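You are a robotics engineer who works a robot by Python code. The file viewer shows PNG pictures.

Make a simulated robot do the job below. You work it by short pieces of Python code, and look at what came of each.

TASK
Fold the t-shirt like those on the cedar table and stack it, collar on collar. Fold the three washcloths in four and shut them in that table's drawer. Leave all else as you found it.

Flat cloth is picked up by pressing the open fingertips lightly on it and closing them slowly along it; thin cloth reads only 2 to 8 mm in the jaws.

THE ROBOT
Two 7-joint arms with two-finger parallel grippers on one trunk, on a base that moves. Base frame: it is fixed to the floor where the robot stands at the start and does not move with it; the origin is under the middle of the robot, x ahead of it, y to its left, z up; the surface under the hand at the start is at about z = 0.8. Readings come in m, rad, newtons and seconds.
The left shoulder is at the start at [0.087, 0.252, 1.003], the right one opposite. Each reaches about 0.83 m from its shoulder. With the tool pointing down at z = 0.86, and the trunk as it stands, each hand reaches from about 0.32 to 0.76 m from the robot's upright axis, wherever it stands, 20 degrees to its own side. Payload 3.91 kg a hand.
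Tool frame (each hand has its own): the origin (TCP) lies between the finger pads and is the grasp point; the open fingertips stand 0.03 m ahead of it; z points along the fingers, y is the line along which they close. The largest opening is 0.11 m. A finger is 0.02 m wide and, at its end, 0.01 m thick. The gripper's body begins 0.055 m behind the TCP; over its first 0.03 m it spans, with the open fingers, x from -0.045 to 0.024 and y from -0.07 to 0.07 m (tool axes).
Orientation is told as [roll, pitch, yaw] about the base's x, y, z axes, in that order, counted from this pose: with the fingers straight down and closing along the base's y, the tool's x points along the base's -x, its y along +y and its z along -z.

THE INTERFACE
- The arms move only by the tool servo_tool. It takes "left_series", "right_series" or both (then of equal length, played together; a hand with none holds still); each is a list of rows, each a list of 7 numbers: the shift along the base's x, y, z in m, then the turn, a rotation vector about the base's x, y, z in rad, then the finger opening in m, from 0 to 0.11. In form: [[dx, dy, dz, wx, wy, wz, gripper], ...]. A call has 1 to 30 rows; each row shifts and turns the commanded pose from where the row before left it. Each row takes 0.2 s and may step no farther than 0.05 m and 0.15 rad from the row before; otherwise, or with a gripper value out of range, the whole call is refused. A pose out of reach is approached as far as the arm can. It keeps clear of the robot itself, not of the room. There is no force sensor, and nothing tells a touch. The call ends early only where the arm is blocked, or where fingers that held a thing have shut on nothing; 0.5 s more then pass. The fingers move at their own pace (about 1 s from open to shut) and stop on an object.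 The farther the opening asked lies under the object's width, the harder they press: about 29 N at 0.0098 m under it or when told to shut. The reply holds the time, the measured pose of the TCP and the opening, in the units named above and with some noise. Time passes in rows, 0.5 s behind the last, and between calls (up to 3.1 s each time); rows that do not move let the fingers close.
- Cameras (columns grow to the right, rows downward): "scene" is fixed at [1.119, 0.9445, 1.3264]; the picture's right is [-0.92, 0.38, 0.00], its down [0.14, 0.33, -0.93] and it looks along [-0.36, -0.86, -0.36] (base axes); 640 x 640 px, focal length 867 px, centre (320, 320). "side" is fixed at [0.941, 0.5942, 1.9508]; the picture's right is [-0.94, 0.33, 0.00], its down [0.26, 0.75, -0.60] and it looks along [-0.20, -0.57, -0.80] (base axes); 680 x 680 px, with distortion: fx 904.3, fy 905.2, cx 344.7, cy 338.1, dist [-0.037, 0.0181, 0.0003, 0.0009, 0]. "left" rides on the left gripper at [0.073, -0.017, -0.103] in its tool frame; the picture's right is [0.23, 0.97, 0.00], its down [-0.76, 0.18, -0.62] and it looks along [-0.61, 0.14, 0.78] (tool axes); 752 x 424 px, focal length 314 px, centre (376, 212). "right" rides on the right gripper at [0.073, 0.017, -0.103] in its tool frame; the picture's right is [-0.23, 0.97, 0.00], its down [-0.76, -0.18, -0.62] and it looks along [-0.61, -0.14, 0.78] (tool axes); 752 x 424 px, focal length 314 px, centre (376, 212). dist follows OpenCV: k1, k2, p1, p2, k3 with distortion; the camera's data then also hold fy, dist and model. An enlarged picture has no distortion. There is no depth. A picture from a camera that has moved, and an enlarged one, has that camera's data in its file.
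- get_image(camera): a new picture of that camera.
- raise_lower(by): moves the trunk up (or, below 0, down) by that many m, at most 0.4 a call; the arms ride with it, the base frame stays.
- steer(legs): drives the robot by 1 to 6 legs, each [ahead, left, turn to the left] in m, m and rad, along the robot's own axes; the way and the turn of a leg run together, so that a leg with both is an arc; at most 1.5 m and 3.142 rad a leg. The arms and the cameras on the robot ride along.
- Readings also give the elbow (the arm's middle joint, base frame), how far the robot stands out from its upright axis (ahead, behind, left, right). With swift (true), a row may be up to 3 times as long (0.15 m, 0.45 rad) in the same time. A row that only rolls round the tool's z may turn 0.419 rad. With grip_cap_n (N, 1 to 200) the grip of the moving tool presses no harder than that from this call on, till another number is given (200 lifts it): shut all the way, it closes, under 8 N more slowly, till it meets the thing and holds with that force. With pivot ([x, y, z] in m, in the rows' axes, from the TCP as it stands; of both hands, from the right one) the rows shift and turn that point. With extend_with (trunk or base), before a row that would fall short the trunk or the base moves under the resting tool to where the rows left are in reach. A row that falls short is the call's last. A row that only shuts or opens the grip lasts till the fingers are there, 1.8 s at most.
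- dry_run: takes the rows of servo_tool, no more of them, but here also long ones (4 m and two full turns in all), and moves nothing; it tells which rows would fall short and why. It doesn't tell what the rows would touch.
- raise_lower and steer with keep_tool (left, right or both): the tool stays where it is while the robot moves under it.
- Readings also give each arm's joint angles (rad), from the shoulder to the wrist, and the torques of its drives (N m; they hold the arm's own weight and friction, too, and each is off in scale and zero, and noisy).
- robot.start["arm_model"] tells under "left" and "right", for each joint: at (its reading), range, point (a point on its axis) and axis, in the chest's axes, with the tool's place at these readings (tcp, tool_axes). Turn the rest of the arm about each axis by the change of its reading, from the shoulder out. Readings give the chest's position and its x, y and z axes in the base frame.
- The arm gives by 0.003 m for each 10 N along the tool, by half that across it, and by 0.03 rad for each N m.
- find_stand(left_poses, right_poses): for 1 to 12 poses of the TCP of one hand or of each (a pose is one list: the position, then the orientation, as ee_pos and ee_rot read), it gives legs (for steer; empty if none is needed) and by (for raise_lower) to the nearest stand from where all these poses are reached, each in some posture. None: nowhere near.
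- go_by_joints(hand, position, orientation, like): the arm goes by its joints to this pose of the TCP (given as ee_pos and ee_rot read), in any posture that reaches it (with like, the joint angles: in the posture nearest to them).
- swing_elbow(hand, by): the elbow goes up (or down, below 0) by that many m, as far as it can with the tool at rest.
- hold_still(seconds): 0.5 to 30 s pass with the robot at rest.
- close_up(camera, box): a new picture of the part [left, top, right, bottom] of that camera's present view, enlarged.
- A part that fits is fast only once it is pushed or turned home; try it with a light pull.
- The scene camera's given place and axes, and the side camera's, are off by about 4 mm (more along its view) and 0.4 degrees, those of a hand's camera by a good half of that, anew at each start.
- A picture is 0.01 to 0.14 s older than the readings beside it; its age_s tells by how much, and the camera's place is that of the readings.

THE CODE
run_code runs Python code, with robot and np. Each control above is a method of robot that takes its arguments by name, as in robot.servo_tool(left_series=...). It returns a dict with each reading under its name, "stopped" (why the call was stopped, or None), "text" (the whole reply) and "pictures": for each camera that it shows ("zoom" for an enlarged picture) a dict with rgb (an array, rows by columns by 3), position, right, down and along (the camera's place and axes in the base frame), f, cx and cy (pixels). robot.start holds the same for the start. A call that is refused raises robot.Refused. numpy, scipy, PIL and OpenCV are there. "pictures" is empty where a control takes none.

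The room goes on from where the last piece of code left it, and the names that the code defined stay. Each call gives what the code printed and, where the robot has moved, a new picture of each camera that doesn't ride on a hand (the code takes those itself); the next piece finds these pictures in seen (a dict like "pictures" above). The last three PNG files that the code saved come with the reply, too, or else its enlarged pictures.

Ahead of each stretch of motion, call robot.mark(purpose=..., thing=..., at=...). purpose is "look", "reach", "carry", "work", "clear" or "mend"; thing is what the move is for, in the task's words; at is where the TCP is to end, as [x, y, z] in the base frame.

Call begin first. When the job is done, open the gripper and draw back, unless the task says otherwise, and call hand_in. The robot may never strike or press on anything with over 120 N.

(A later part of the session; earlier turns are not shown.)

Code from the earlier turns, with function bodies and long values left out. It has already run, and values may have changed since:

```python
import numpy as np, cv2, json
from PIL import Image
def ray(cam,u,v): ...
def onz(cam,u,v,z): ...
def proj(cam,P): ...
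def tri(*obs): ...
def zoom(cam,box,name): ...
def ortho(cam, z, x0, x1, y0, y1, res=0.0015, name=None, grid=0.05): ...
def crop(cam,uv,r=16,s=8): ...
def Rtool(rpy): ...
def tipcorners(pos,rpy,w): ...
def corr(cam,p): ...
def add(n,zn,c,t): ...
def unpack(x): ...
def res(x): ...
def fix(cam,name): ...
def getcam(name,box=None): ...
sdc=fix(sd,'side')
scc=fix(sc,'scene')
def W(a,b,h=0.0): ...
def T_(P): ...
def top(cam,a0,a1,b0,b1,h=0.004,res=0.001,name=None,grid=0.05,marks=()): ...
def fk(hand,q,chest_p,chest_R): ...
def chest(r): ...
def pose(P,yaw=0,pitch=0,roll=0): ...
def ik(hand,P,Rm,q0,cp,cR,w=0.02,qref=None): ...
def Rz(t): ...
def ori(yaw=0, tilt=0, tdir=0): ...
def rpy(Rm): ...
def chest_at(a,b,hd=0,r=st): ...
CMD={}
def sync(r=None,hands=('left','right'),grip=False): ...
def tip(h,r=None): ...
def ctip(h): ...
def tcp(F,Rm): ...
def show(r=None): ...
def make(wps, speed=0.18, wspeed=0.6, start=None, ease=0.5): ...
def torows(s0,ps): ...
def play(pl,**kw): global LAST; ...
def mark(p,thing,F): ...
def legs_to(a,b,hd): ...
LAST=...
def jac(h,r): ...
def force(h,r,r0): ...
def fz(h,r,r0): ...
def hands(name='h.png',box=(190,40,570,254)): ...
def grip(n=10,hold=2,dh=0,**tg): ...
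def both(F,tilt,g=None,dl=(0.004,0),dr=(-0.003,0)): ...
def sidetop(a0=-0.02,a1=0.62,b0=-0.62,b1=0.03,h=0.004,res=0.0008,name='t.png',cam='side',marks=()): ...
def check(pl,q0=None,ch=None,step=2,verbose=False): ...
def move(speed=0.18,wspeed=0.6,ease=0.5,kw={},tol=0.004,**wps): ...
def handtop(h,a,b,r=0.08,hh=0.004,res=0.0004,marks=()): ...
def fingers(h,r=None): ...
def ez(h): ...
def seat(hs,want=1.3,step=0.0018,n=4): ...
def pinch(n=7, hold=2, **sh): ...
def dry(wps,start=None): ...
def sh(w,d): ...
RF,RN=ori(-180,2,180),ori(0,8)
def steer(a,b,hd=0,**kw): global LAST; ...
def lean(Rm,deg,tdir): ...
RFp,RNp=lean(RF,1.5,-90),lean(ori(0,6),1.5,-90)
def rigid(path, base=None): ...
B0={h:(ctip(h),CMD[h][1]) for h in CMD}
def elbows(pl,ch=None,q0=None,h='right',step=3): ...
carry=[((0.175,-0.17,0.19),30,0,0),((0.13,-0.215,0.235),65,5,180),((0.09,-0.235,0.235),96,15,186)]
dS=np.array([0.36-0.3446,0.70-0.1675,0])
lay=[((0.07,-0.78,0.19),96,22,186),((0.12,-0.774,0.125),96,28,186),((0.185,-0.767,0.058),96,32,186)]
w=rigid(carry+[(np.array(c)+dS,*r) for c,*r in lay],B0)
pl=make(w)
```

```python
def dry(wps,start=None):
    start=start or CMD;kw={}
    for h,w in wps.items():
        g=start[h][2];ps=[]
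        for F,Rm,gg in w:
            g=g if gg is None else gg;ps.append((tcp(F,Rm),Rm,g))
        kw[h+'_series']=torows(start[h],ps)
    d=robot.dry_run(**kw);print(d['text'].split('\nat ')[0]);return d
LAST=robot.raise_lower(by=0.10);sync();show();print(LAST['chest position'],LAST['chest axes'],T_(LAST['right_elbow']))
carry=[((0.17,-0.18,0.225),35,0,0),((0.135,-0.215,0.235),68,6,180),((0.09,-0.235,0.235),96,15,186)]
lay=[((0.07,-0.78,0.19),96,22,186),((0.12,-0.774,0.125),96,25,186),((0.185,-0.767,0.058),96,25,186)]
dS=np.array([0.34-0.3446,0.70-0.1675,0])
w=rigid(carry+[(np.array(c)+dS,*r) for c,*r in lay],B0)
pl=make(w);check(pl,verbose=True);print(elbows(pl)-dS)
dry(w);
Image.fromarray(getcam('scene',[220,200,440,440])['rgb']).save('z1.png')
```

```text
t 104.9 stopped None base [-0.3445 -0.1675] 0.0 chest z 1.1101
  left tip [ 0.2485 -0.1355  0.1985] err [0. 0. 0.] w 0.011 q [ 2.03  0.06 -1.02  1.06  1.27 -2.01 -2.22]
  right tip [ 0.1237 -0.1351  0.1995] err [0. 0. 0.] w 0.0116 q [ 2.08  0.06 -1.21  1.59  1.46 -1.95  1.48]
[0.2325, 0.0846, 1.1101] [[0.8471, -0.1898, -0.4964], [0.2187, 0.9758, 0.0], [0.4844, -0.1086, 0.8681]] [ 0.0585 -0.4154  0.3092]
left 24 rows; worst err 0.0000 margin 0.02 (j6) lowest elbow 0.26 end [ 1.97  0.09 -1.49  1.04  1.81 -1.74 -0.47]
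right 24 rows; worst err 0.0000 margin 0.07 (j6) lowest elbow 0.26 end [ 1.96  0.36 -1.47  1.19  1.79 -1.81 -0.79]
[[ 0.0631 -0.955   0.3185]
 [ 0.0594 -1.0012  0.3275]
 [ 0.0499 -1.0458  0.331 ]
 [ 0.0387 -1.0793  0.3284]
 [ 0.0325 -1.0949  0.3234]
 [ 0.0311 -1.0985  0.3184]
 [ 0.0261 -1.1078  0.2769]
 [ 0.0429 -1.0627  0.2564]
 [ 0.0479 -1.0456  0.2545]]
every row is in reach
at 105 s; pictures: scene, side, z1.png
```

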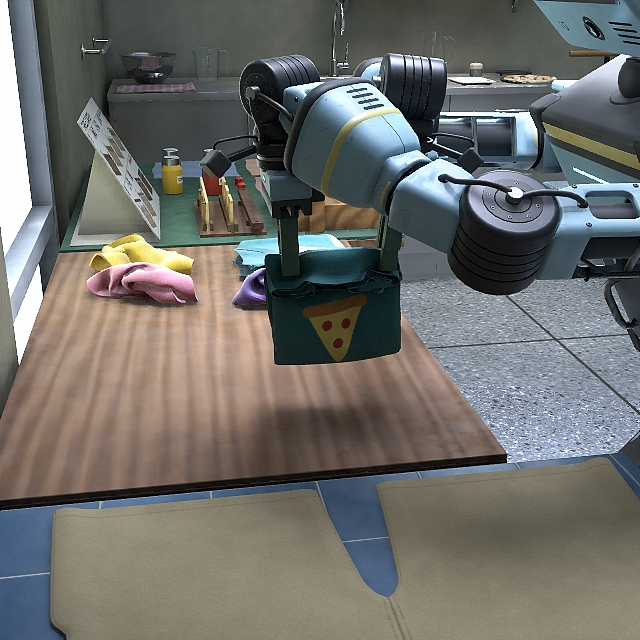

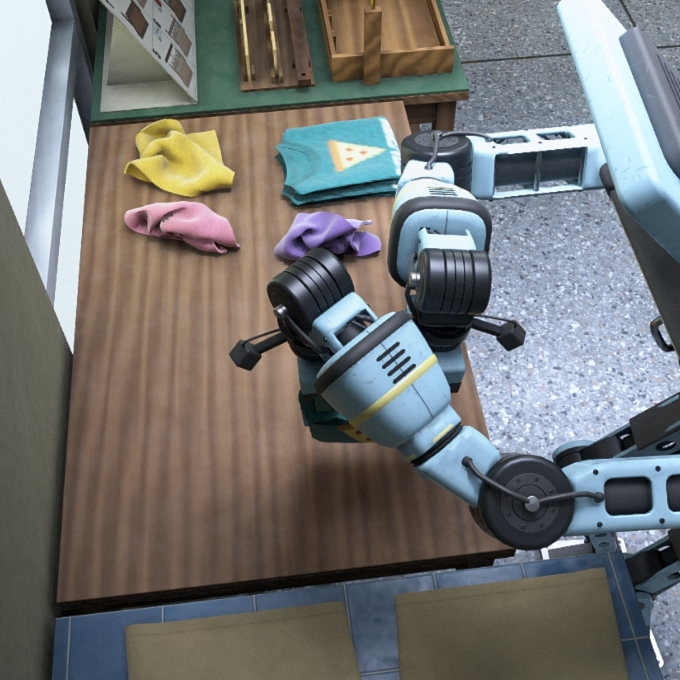

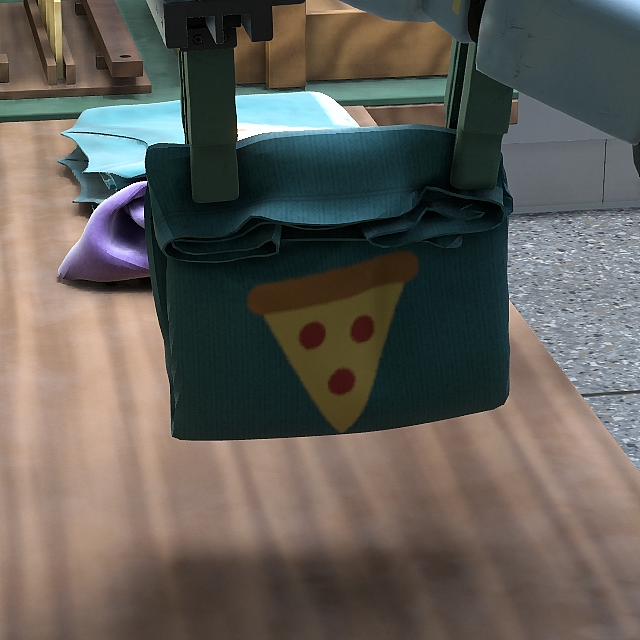

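```python
mark('carry','t-shirt',(0.18,-0.767,0.055))
move(**rigid(carry,B0),speed=0.15,wspeed=0.55);show();print(T_(LAST['right_elbow']))
if T_(LAST['right_elbow'])[2]>0.28:
    steer(-0.34,-0.69);show();print(T_(LAST['right_elbow']))
hands(box=(0,0,752,424))
Image.fromarray(getcam('scene',[230,120,430,320])['rgb']).save('z1.png')
```

```text
t 110.0 stopped None base [-0.3446 -0.1675] 0.0 chest z 1.1099
  left tip [ 0.0839 -0.1721  0.2357] err [0.4 0.6 0.7] w 0.0103 q [ 2.36  0.24 -1.47  1.57  2.07 -1.72 -0.06]
  right tip [ 0.0961 -0.296   0.2351] err [-0.1  1.3  0.1] w 0.0106 q [ 2.32  0.57 -1.43  1.72  2.07 -1.81 -0.41]
[ 0.0114 -0.5782  0.372 ]
t 114.9 stopped None base [-0.3444 -0.6942] -0.6 chest z 1.1099
  left tip [ 0.0844 -0.7014  0.2362] err [0. 0. 0.] w 0.0103 q [ 2.36  0.24 -1.47  1.57  2.08 -1.72 -0.05]
  right tip [ 0.0964 -0.8257  0.2353] err [0. 0. 0.] w 0.0106 q [ 2.32  0.57 -1.43  1.72  2.07 -1.81 -0.41]
[ 0.0096 -1.1069  0.3721]
at 115 s; pictures: scene, side, h.png, z1.png
```

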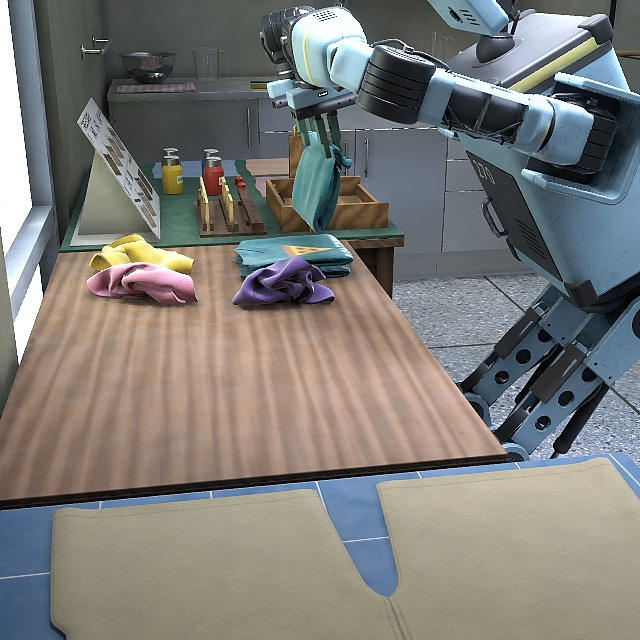

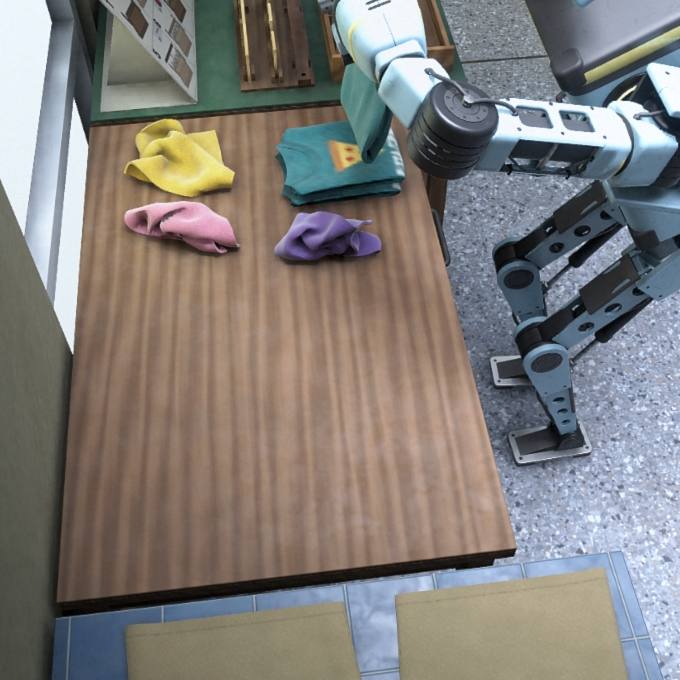

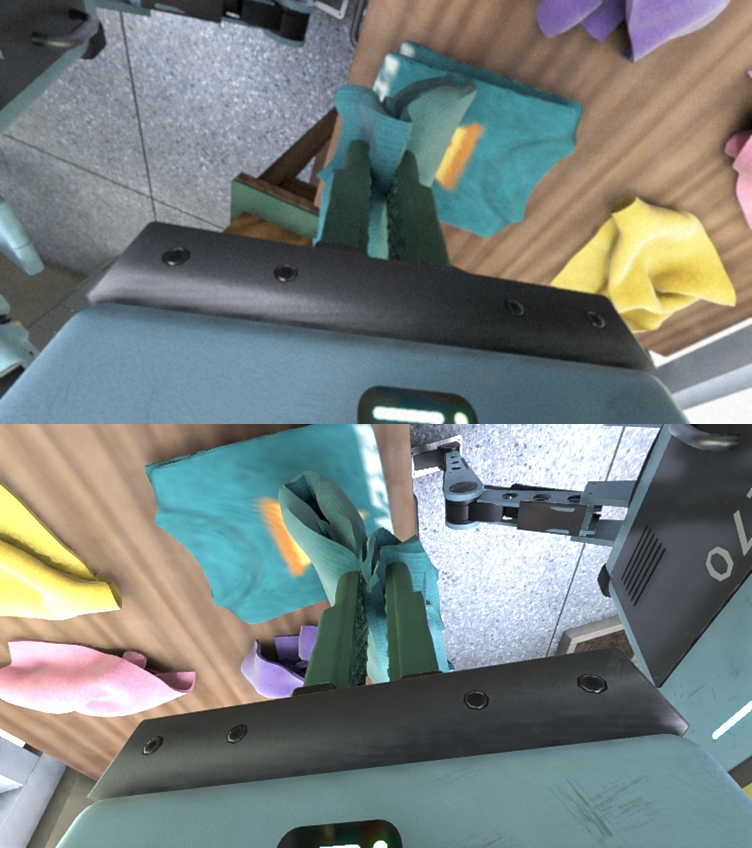

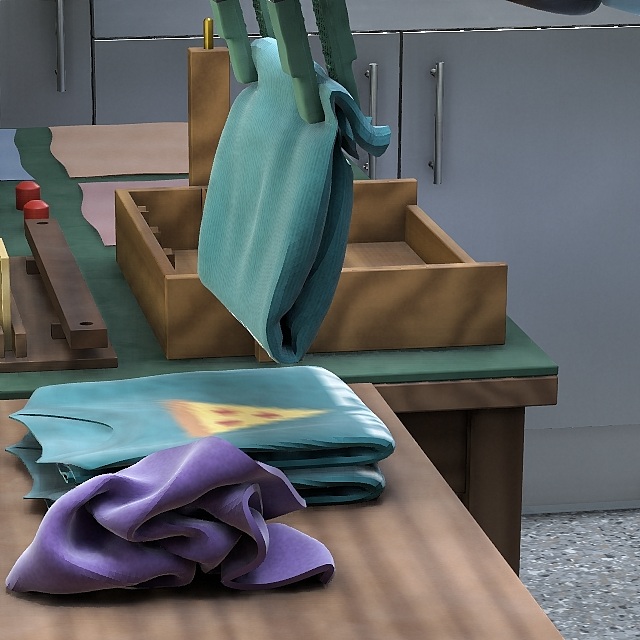

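```python
zs=getcam('scene',[230,120,430,320]);cl=getcam('left');cr=getcam('right');sdn=getcam('side')
P,e=tri((zs,288,360),(cl,470,85),(sdn,367,162));print('left bottom',T_(P),e)
P,e=tri((zs,201,280),(cr,283,62));print('right bottom',T_(P),e)
Image.fromarray(np.hstack([top(cl,-0.02,0.32,-0.92,-0.62,h=0.035,res=0.0007),top(cr,-0.02,0.32,-0.92,-0.62,h=0.035,res=0.0007)])).save('t.png')
lay=[((0.05,-0.778,0.205),96,20,186),((0.018,-0.781,0.175),96,24,186),((0.07,-0.776,0.16),96,25,186),((0.13,-0.771,0.118),96,25,186),((0.183,-0.766,0.06),96,25,186)]
w=rigid(lay,B0);pl=make(w);check(pl,verbose=True);print(elbows(pl));dry(w);
```

```text
left bottom [ 0.1148 -0.6806  0.0976] [0.0069, 0.0107, 0.0038]
right bottom [ 0.1328 -0.8433  0.1052] [0.0019, 0.0019]
left 11 rows; worst err 0.0000 margin 0.29 (j6) lowest elbow 0.28 end [ 2.03  0.08 -1.6   1.03  1.91 -1.68 -0.49]
right 11 rows; worst err 0.0000 margin 0.20 (j6) lowest elbow 0.28 end [ 2.04  0.36 -1.61  1.17  1.89 -1.74 -0.83]
[[ 0.0077 -1.1112  0.3702]
 [-0.0051 -1.141   0.3384]
 [ 0.0243 -1.0942  0.3181]
 [ 0.0432 -1.0458  0.2878]
 [ 0.0444 -1.0414  0.2848]]
every row is in reach
at 115 s; pictures: scene, side, t.png
```

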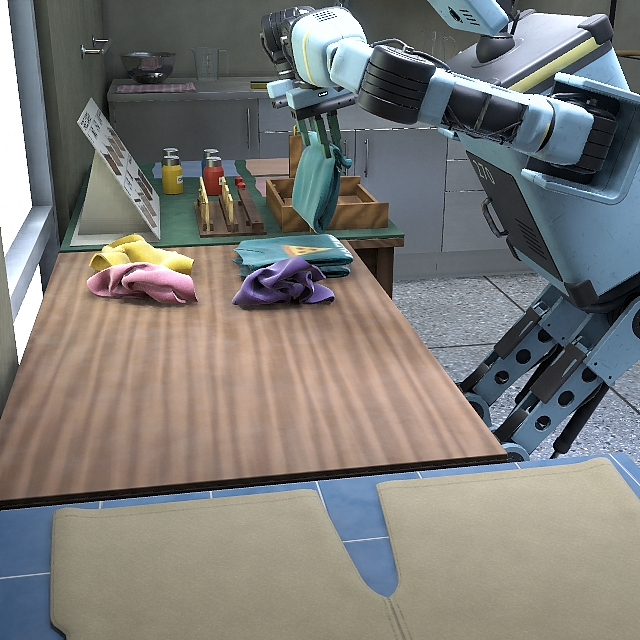

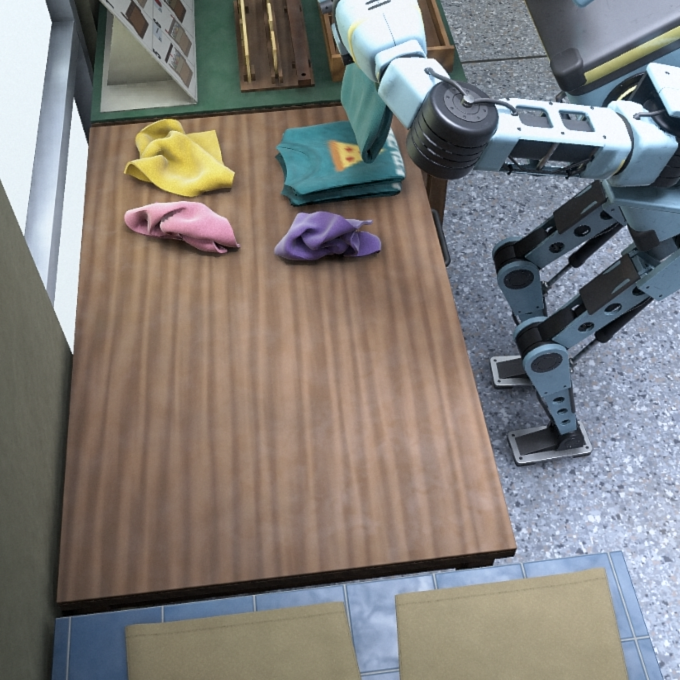

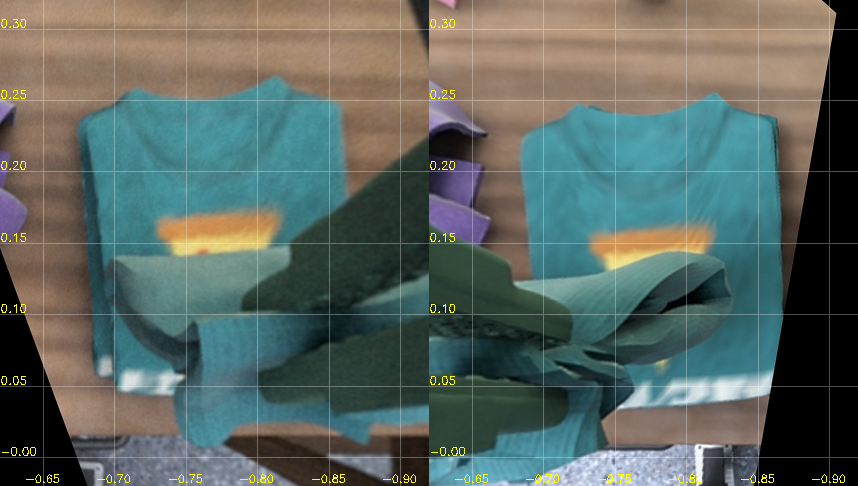

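```python
lay=[((0.045,-0.783,0.205),96,20,186),((0.011,-0.789,0.171),96,24,186),((0.06,-0.784,0.163),96,25,186),((0.11,-0.779,0.138),96,25,186)]
move(**rigid(lay,B0),speed=[0.1,0.08,0.08,0.08]);show();print(T_(LAST['right_elbow']))
hands(box=(100,0,660,315))
Image.fromarray(getcam('scene',[230,160,390,320])['rgb']).save('z1.png')
```

```text
t 118.7 stopped None base [-0.3444 -0.6939] -0.6 chest z 1.1111
  left tip [ 0.1034 -0.7159  0.138 ] err [0.1 0.8 0. ] w 0.0103 q [ 2.14  0.18 -1.54  1.4   2.03 -1.68 -0.19]
  right tip [ 0.1167 -0.8401  0.1377] err [ 0.3  1.  -0.3] w 0.0106 q [ 2.13  0.55 -1.52  1.58  2.   -1.79 -0.57]
[ 0.0203 -1.1007  0.3151]
at 119 s; pictures: scene, side, h.png, z1.png
```

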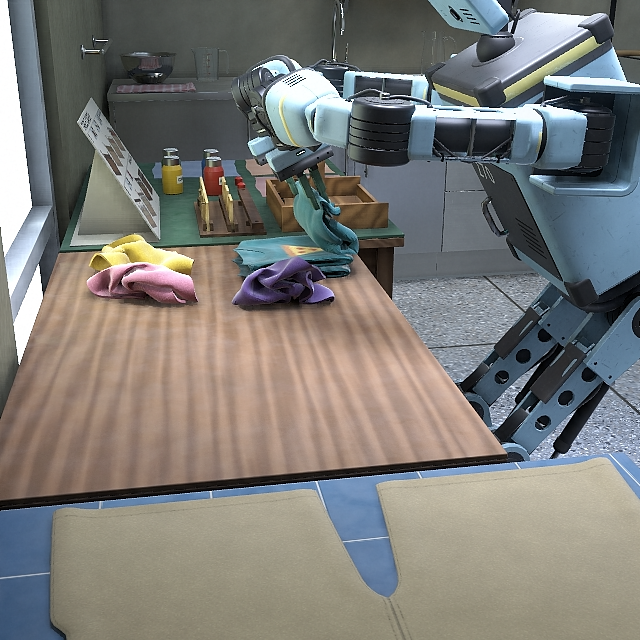

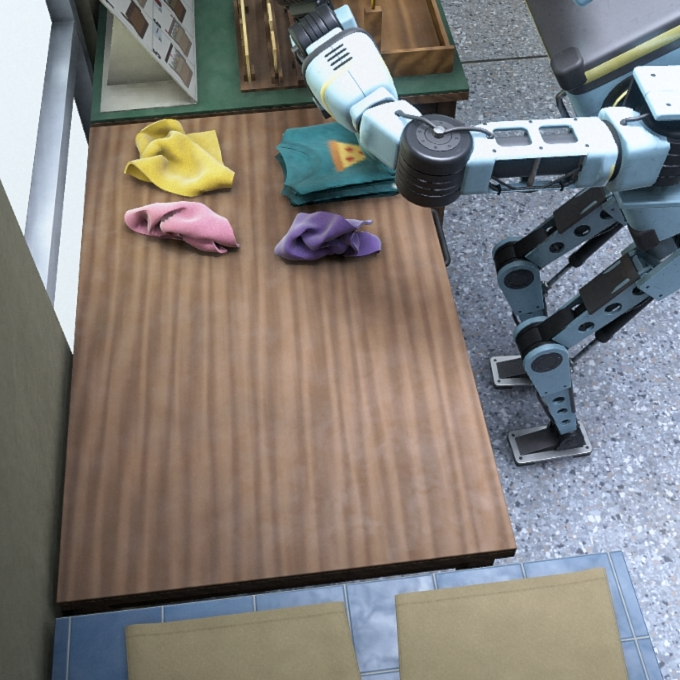

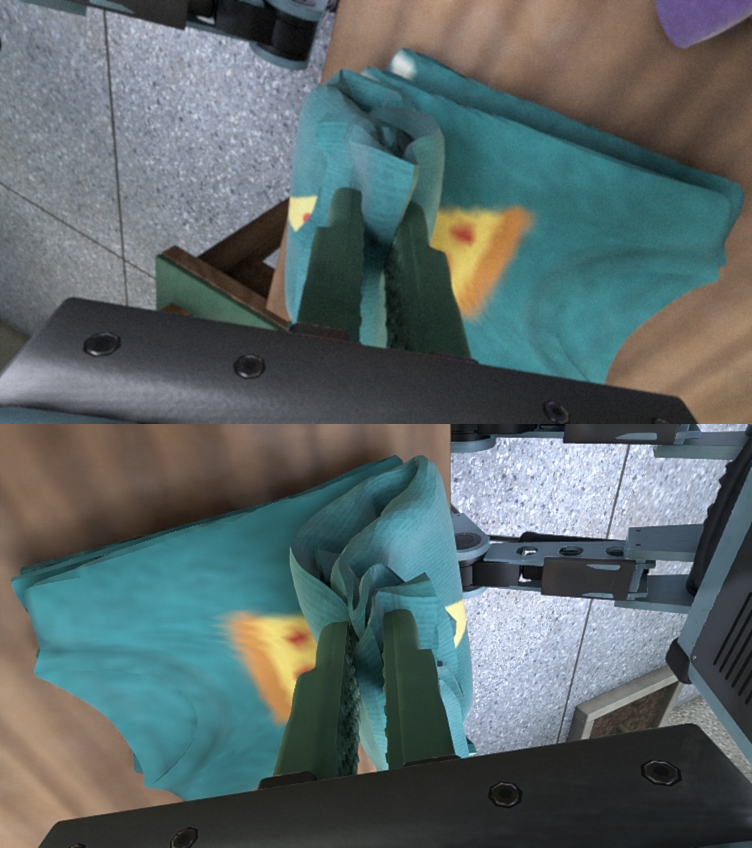

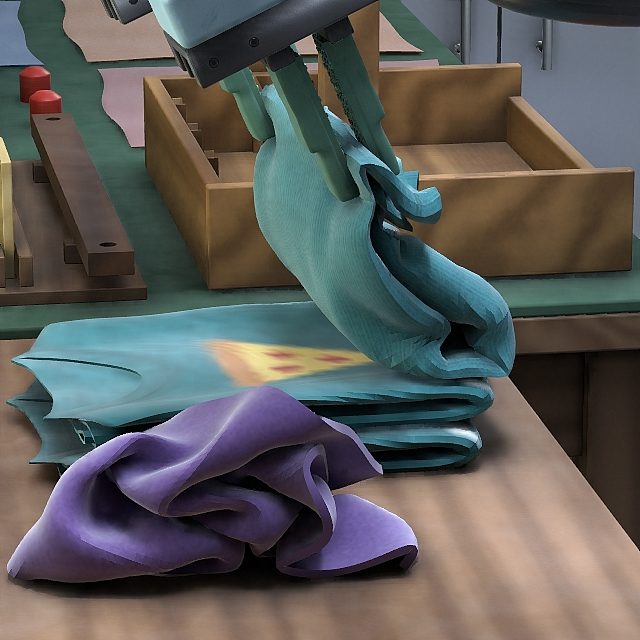

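```python
lay=[((0.155,-0.774,0.105),96,25,186),((0.183,-0.771,0.06),96,28,186)]
move(**rigid(lay,B0),speed=0.07);show();print(T_(LAST['right_elbow']))
hands(box=(100,0,660,315))
Image.fromarray(getcam('scene',[220,160,380,320])['rgb']).save('z1.png')
cl=getcam('left');cr=getcam('right')
Image.fromarray(np.hstack([top(cl,-0.02,0.32,-0.92,-0.62,h=0.045,res=0.0007),top(cr,-0.02,0.32,-0.92,-0.62,h=0.045,res=0.0007)])).save('t.png')
```

```text
t 121.4 stopped None base [-0.3444 -0.6939] -0.6 chest z 1.1103
  left tip [ 0.1767 -0.7081  0.0614] err [0.5 0.7 1.4] w 0.0104 q [ 2.03  0.03 -1.62  0.92  1.97 -1.71 -0.54]
  right tip [ 0.1896 -0.8318  0.0614] err [0.3 1.4 1.5] w 0.0106 q [ 2.02  0.34 -1.58  1.1   1.9  -1.8  -0.86]
[ 0.0454 -1.0337  0.2779]
at 122 s; pictures: scene, side, h.png, z1.png, t.png
```

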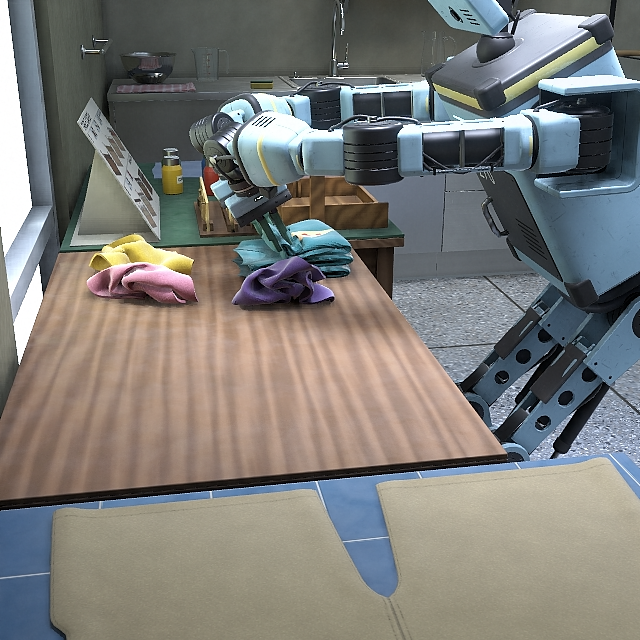

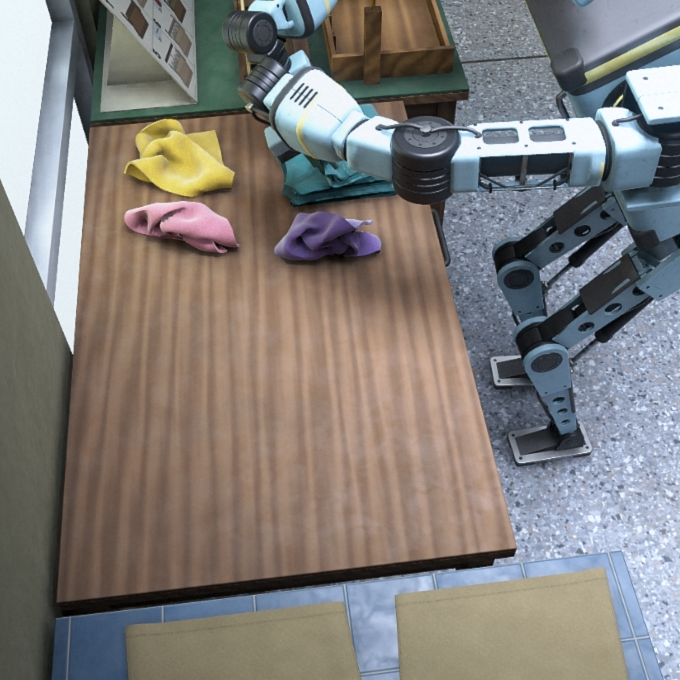

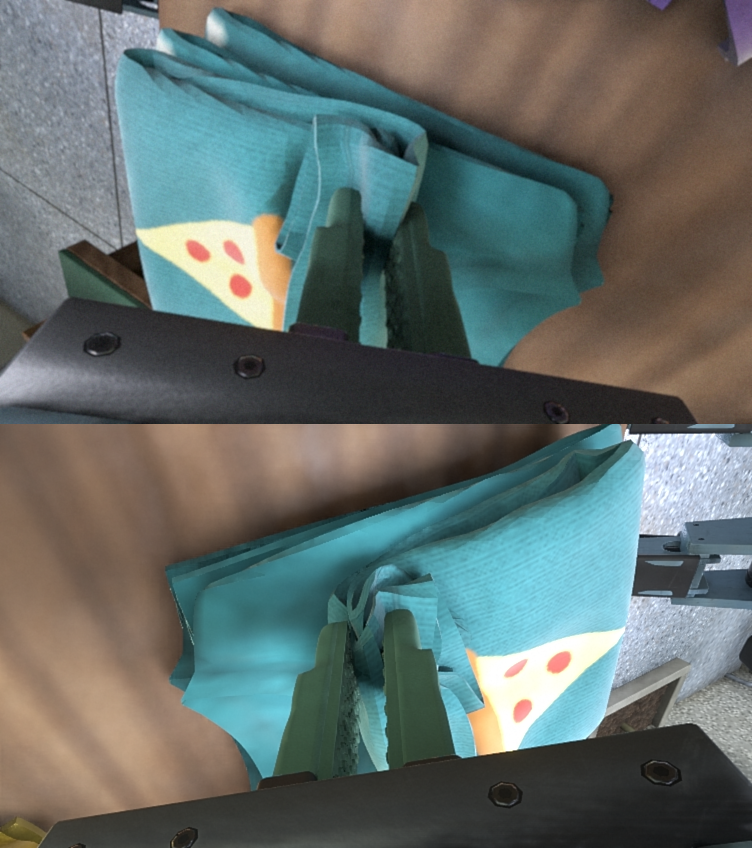

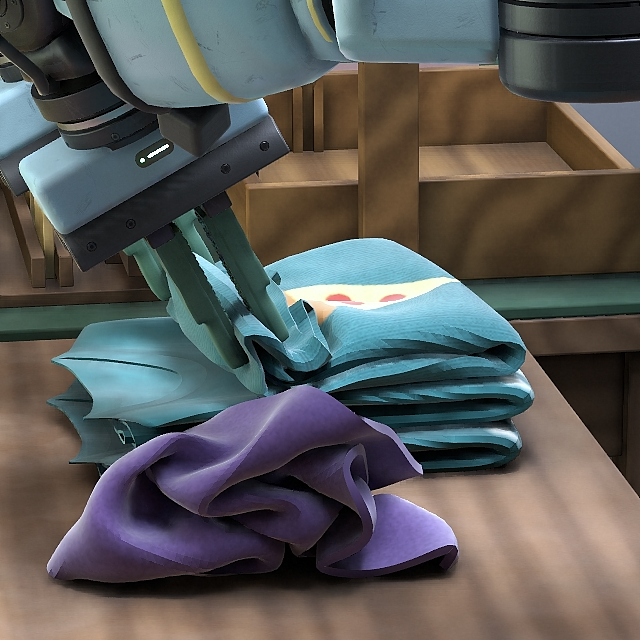

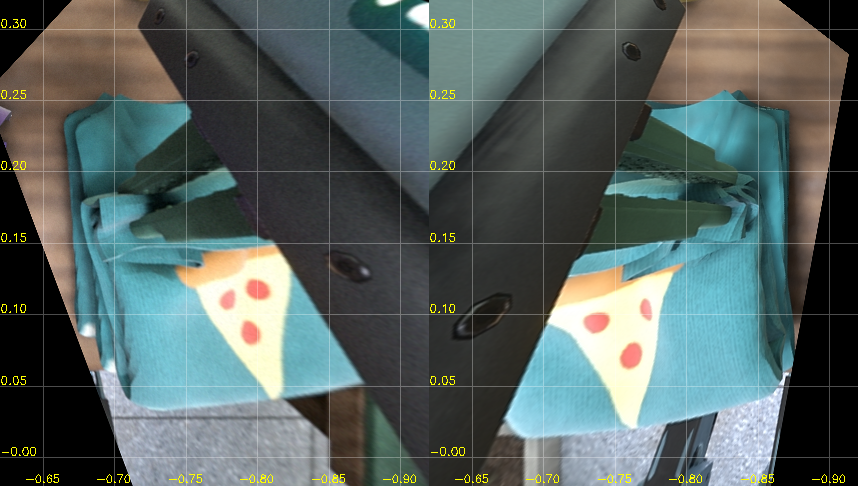

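```python
mark('clear','t-shirt',(0.2,-0.77,0.11))
w=rigid([((0.185,-0.771,0.069),96,28,186),((0.203,-0.769,0.098),96,22,186),((0.19,-0.77,0.125),96,8,186)],B0)
for h in w: w[h]=[(F,Rm,g) for (F,Rm,_),g in zip(w[h],(0.034,0.036,0.02))]
move(**w,speed=[0.03,0.06,0.08],ease=0.3);show();print(T_(LAST['right_elbow']))
hands(box=(100,0,660,315))
Image.fromarray(getcam('scene',[220,160,380,320])['rgb']).save('z1.png')
cl=getcam('left');cr=getcam('right')
Image.fromarray(np.hstack([top(cl,-0.02,0.32,-0.92,-0.62,h=0.06,res=0.0007),top(cr,-0.02,0.32,-0.92,-0.62,h=0.06,res=0.0007)])).save('t.png')
```

```text
t 124.7 stopped None base [-0.3444 -0.6939] -0.6 chest z 1.1104
  left tip [ 0.1835 -0.7073  0.1252] err [0.2 0.6 0.2] w 0.0196 q [ 2.22  0.16 -1.63  1.32  1.82 -1.57 -0.3 ]
  right tip [ 0.1965 -0.831   0.1253] err [0.2 1.2 0.4] w 0.0196 q [ 2.15  0.51 -1.54  1.49  1.77 -1.63 -0.69]
[ 0.0268 -1.0878  0.322 ]
at 125 s; pictures: scene, side, h.png, z1.png, t.png
```

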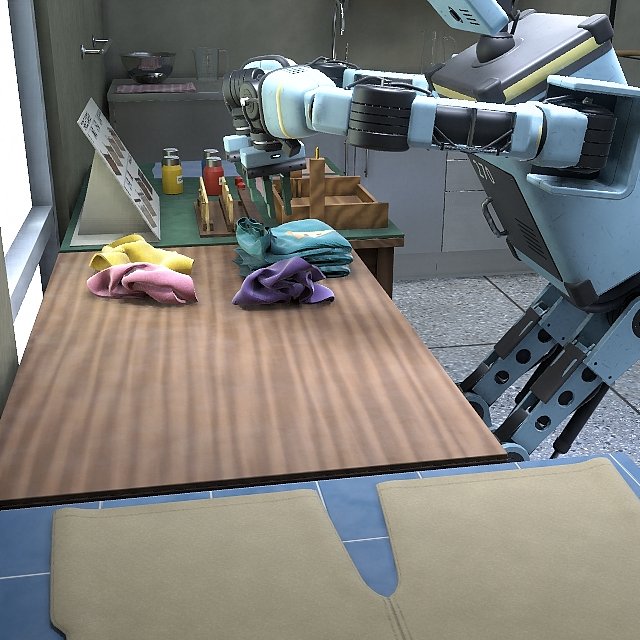

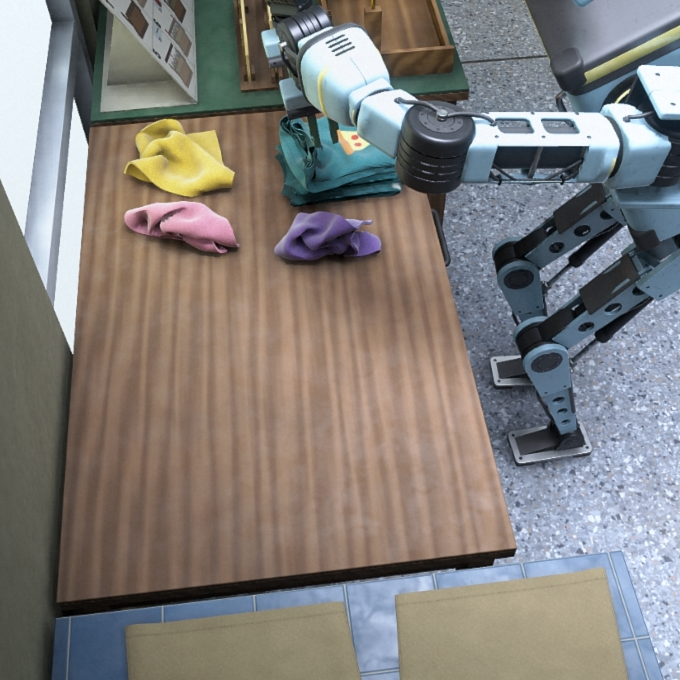

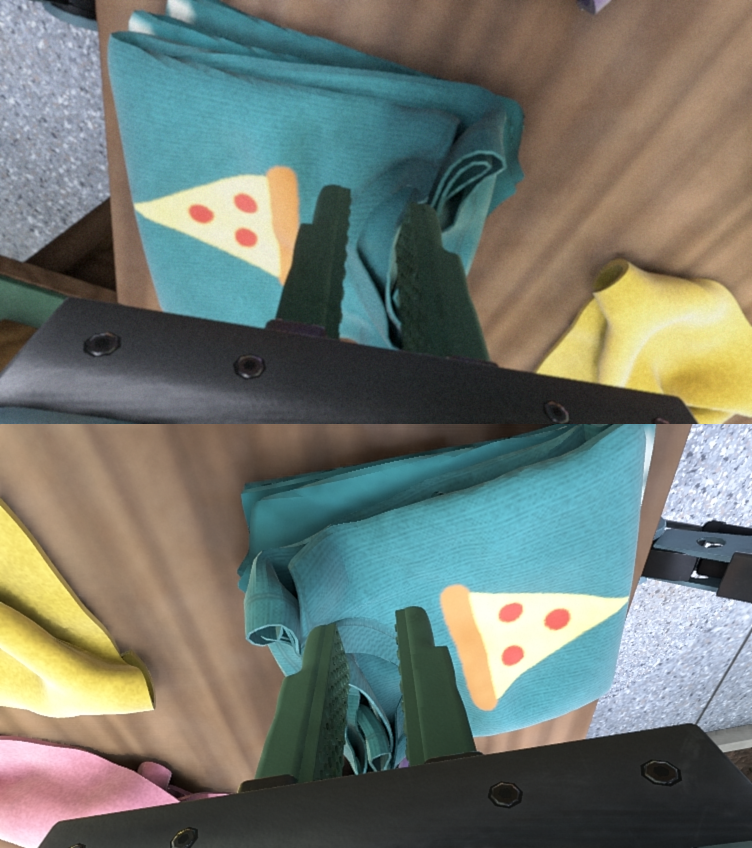

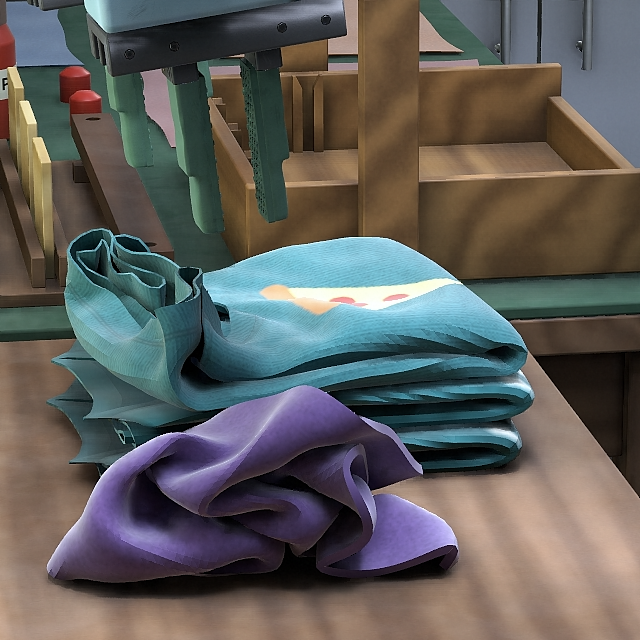

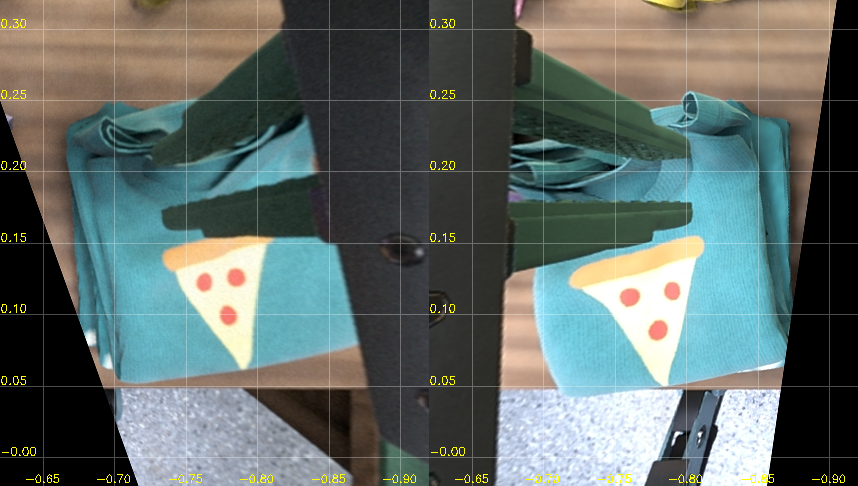

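```python
u6=np.array([np.cos(np.radians(6)),np.sin(np.radians(6)),0]);v6=np.array([-u6[1],u6[0],0])
Rl=lean(lean(ori(-84),4,-84),5,6);Rr=lean(lean(ori(96),4,96),5,6)
c=np.array([0.163,-0.771,0]);up=np.array([0,0,1.])
pL=c+0.056*v6+[0.003,0,0];pR=c-0.056*v6
mark('work','t-shirt',(0.163,-0.771,0.048))
move(left=[(pL+0.09*up,Rl,0.005),(pL+0.065*up,None,0.004),(pL+0.048*up,None,None)],right=[(pR+0.09*up,Rr,0.005),(pR+0.065*up,None,0.004),(pR+0.047*up,None,None)],speed=[0.1,0.08,0.035],ease=0.3)
if seat(['left','right'],want=1.0,step=0.0018,n=4) and T_(LAST['right_elbow'])[2]>0.265:
    cL,cR_=ctip('left'),ctip('right')
    move(left=[(cL+0.046*u6+0.0036*up,None,0.096)],right=[(cR_+0.046*u6+0.0036*up,None,0.096)],speed=0.025,ease=0.2)
show();print(T_(LAST['right_elbow']))
hands(box=(100,0,660,315))
Image.fromarray(getcam('scene',[220,160,380,320])['rgb']).save('z1.png')
```

```text
press mm {'left': np.float64(5.0), 'right': np.float64(4.7)} {'left': np.float64(0.053), 'right': np.float64(0.0517)}
t 129.4 stopped None base [-0.3446 -0.6939] -0.6 chest z 1.1101
  left tip [ 0.2032 -0.7099  0.0559] err [-2.1  1.1  4.3] w 0.0965 q [ 2.14  0.18 -1.72  1.43  1.58 -1.36 -0.21]
  right tip [ 0.2123 -0.8207  0.0552] err [-1.5  1.6  4.6] w 0.0961 q [ 2.06  0.52 -1.61  1.6   1.52 -1.42 -0.61]
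[ 0.0255 -1.0914  0.2902]
at 130 s; pictures: scene, side, h.png, z1.png
```

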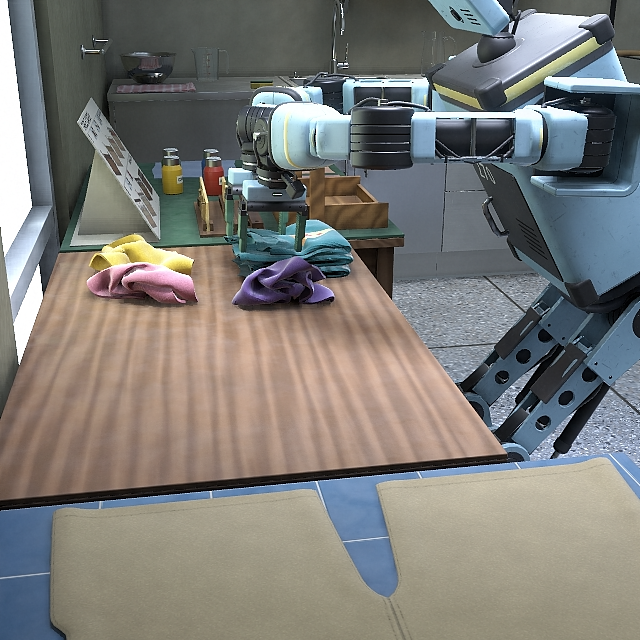

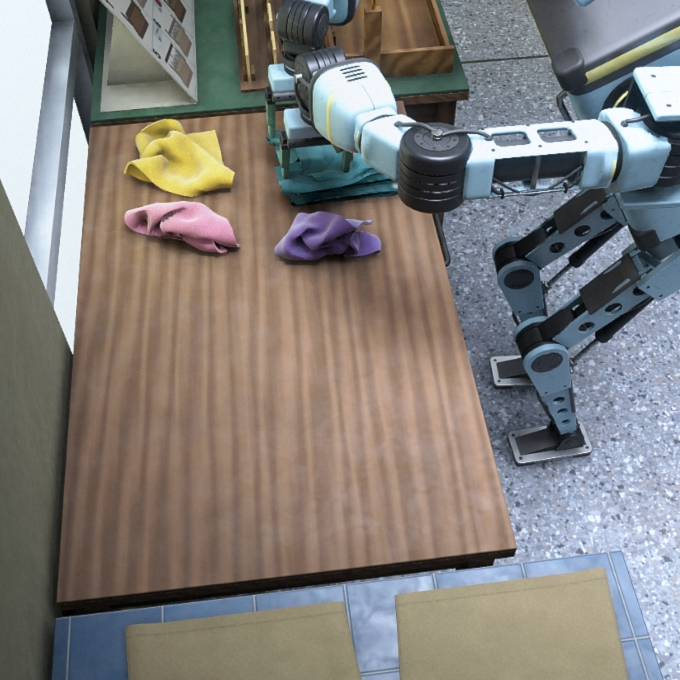

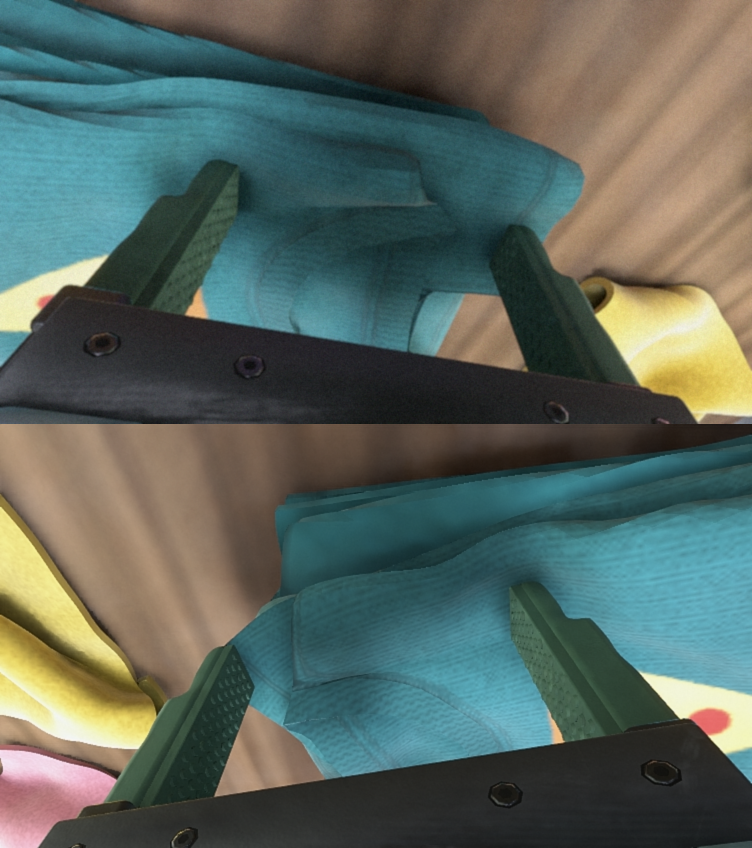

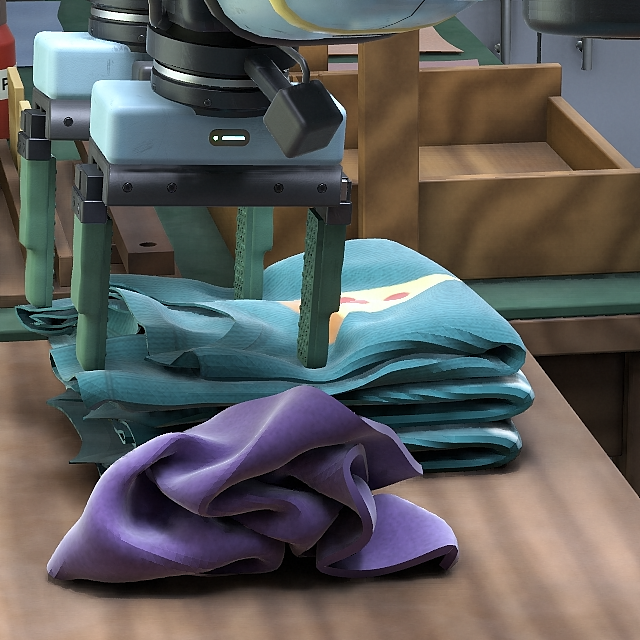

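```python
mark('clear','t-shirt',(0.2,-0.77,0.16))
cL,cR_=ctip('left'),ctip('right')
move(left=[(cL+0.03*up,None,None),(cL+[-0.01,0.04,0.11],ori(-84,0),0.08)],right=[(cR_+0.03*up,None,None),(cR_+[-0.01,-0.02,0.11],ori(96,0),0.08)],speed=[0.08,0.15]);show()
Image.fromarray(getcam('scene',[220,180,370,300])['rgb']).save('z1.png')
cl=getcam('left');cr=getcam('right')
Image.fromarray(np.hstack([top(cl,-0.02,0.32,-0.92,-0.62,h=0.06,res=0.0007),top(cr,-0.02,0.32,-0.92,-0.62,h=0.06,res=0.0007)])).save('t.png')
Image.fromarray(getcam('side',[260,90,420,220])['rgb']).save('z2.png')
```

```text
t 132.2 stopped None base [-0.3444 -0.6939] -0.6 chest z 1.1114
  left tip [ 0.1965 -0.6692  0.1619] err [0.8 1.3 0.3] w 0.0809 q [ 2.31  0.25 -1.64  1.42  1.78 -1.58 -0.29]
  right tip [ 0.2048 -0.8406  0.1614] err [0.3 1.3 0.8] w 0.0808 q [ 2.23  0.51 -1.54  1.55  1.69 -1.67 -0.64]
at 132 s; pictures: scene, side, z1.png, t.png, z2.png
```

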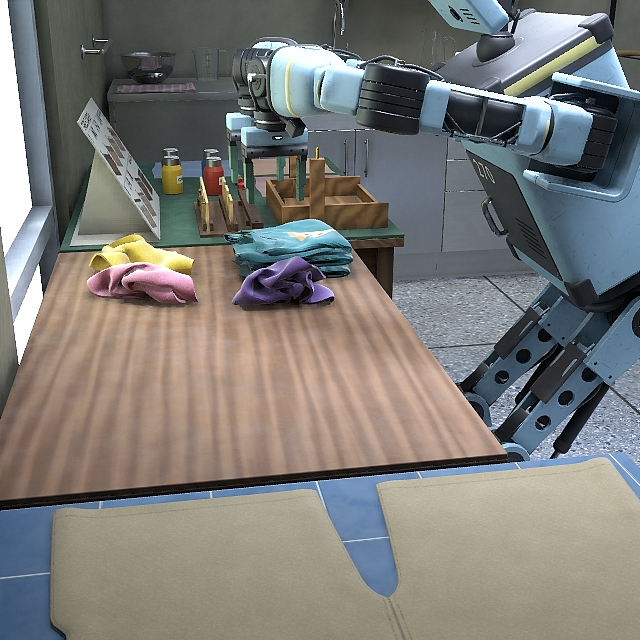

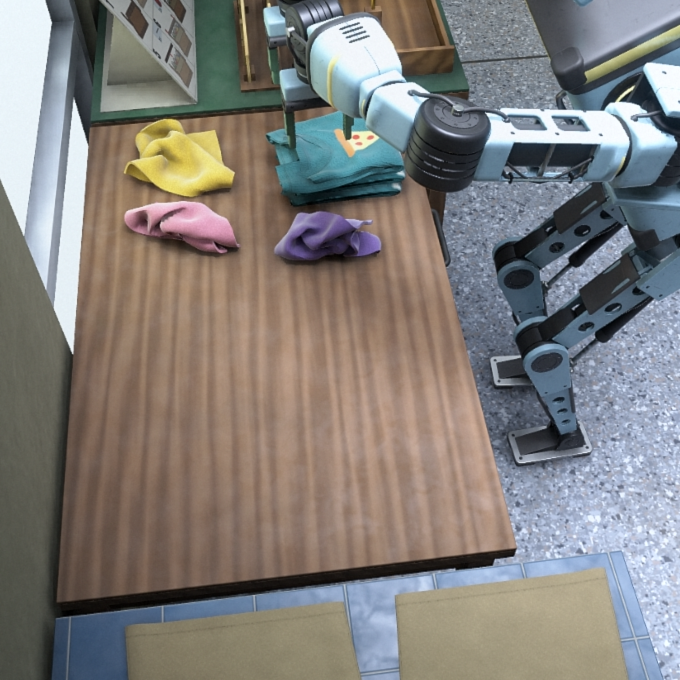

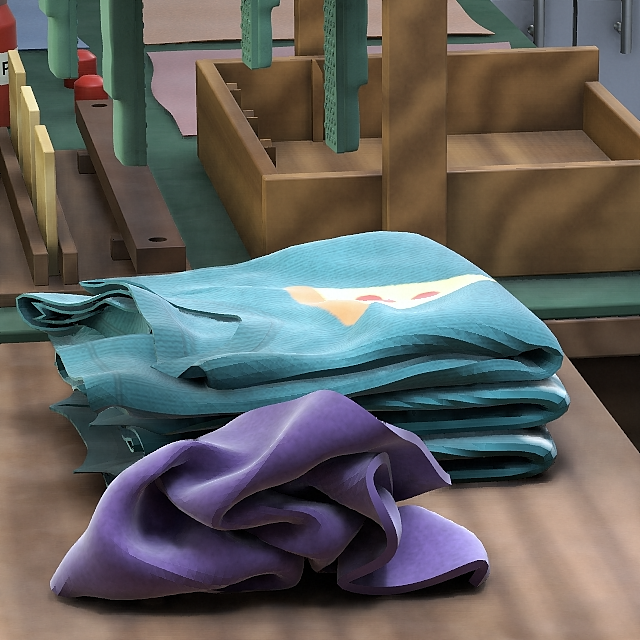

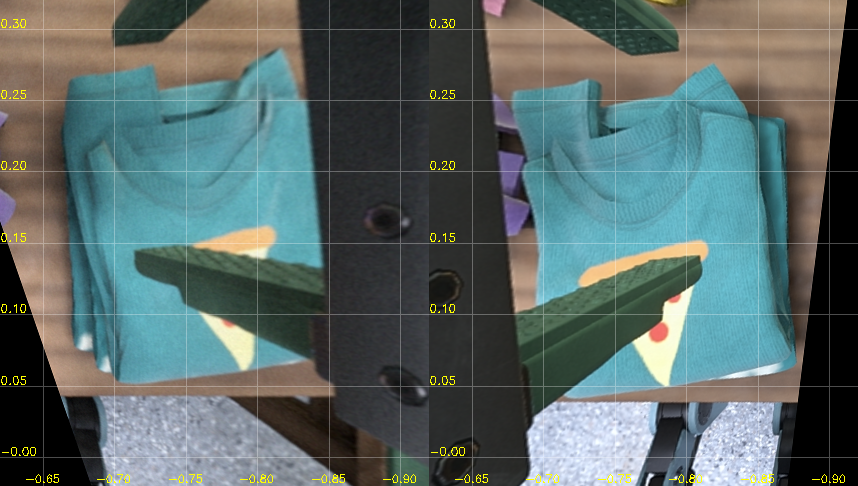

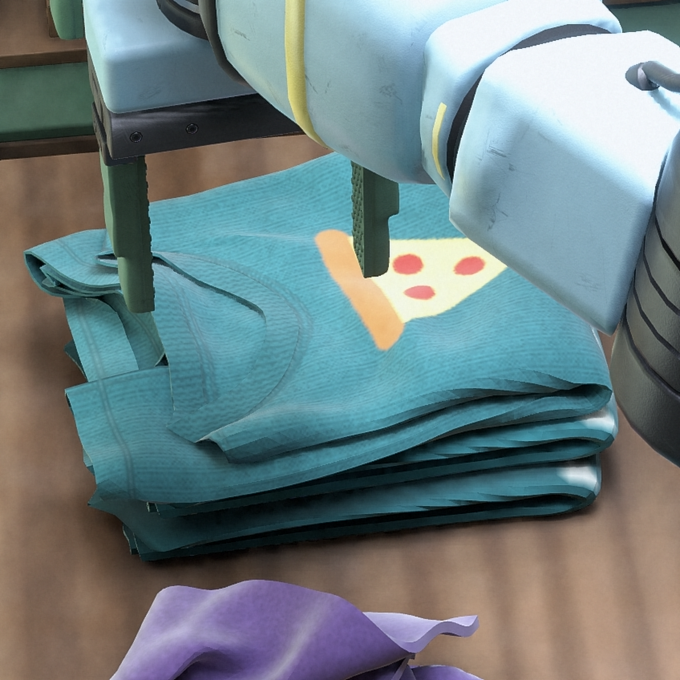

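```python
zs=getcam('scene',[220,180,370,300]);zd=getcam('side',[260,90,420,220])
for n,o in dict(dotTip=((zs,425,295),(zd,468,265)),dotR=((zs,368,298),(zd,407,264)),crustL=((zs,348,327),(zd,386,349)),crustR=((zs,287,288),(zd,320,232)),collarL=((zs,178,378),(zd,196,442)),collarR=((zs,80,283),(zd,98,256)),hemR=((zs,17,297),(zd,25,252)),foldL=((zs,560,352),(zd,610,392))).items():
    P,e=tri(*o);print(n,T_(P),e)
Image.fromarray(np.vstack([getcam('left',(100,0,660,315))['rgb'],getcam('right',(100,0,660,315))['rgb']])).save('h.png')
```

```text
dotTip [ 0.0909 -0.7794  0.0649] [0.0, 0.0]
dotR [ 0.1165 -0.7858  0.0629] [0.0002, 0.0002]
crustL [ 0.1335 -0.7318  0.0649] [0.0012, 0.0012]
crustR [ 0.1508 -0.8121  0.0621] [0.0003, 0.0003]
collarL [ 0.2162 -0.6956  0.0558] [0.0002, 0.0002]
collarR [ 0.2485 -0.7959  0.0732] [0.0014, 0.0014]
hemR [ 0.2777 -0.8146  0.0629] [0.0002, 0.0002]
foldL [ 0.0426 -0.7017  0.0574] [0.0005, 0.0005]
at 132 s; pictures: h.png
```

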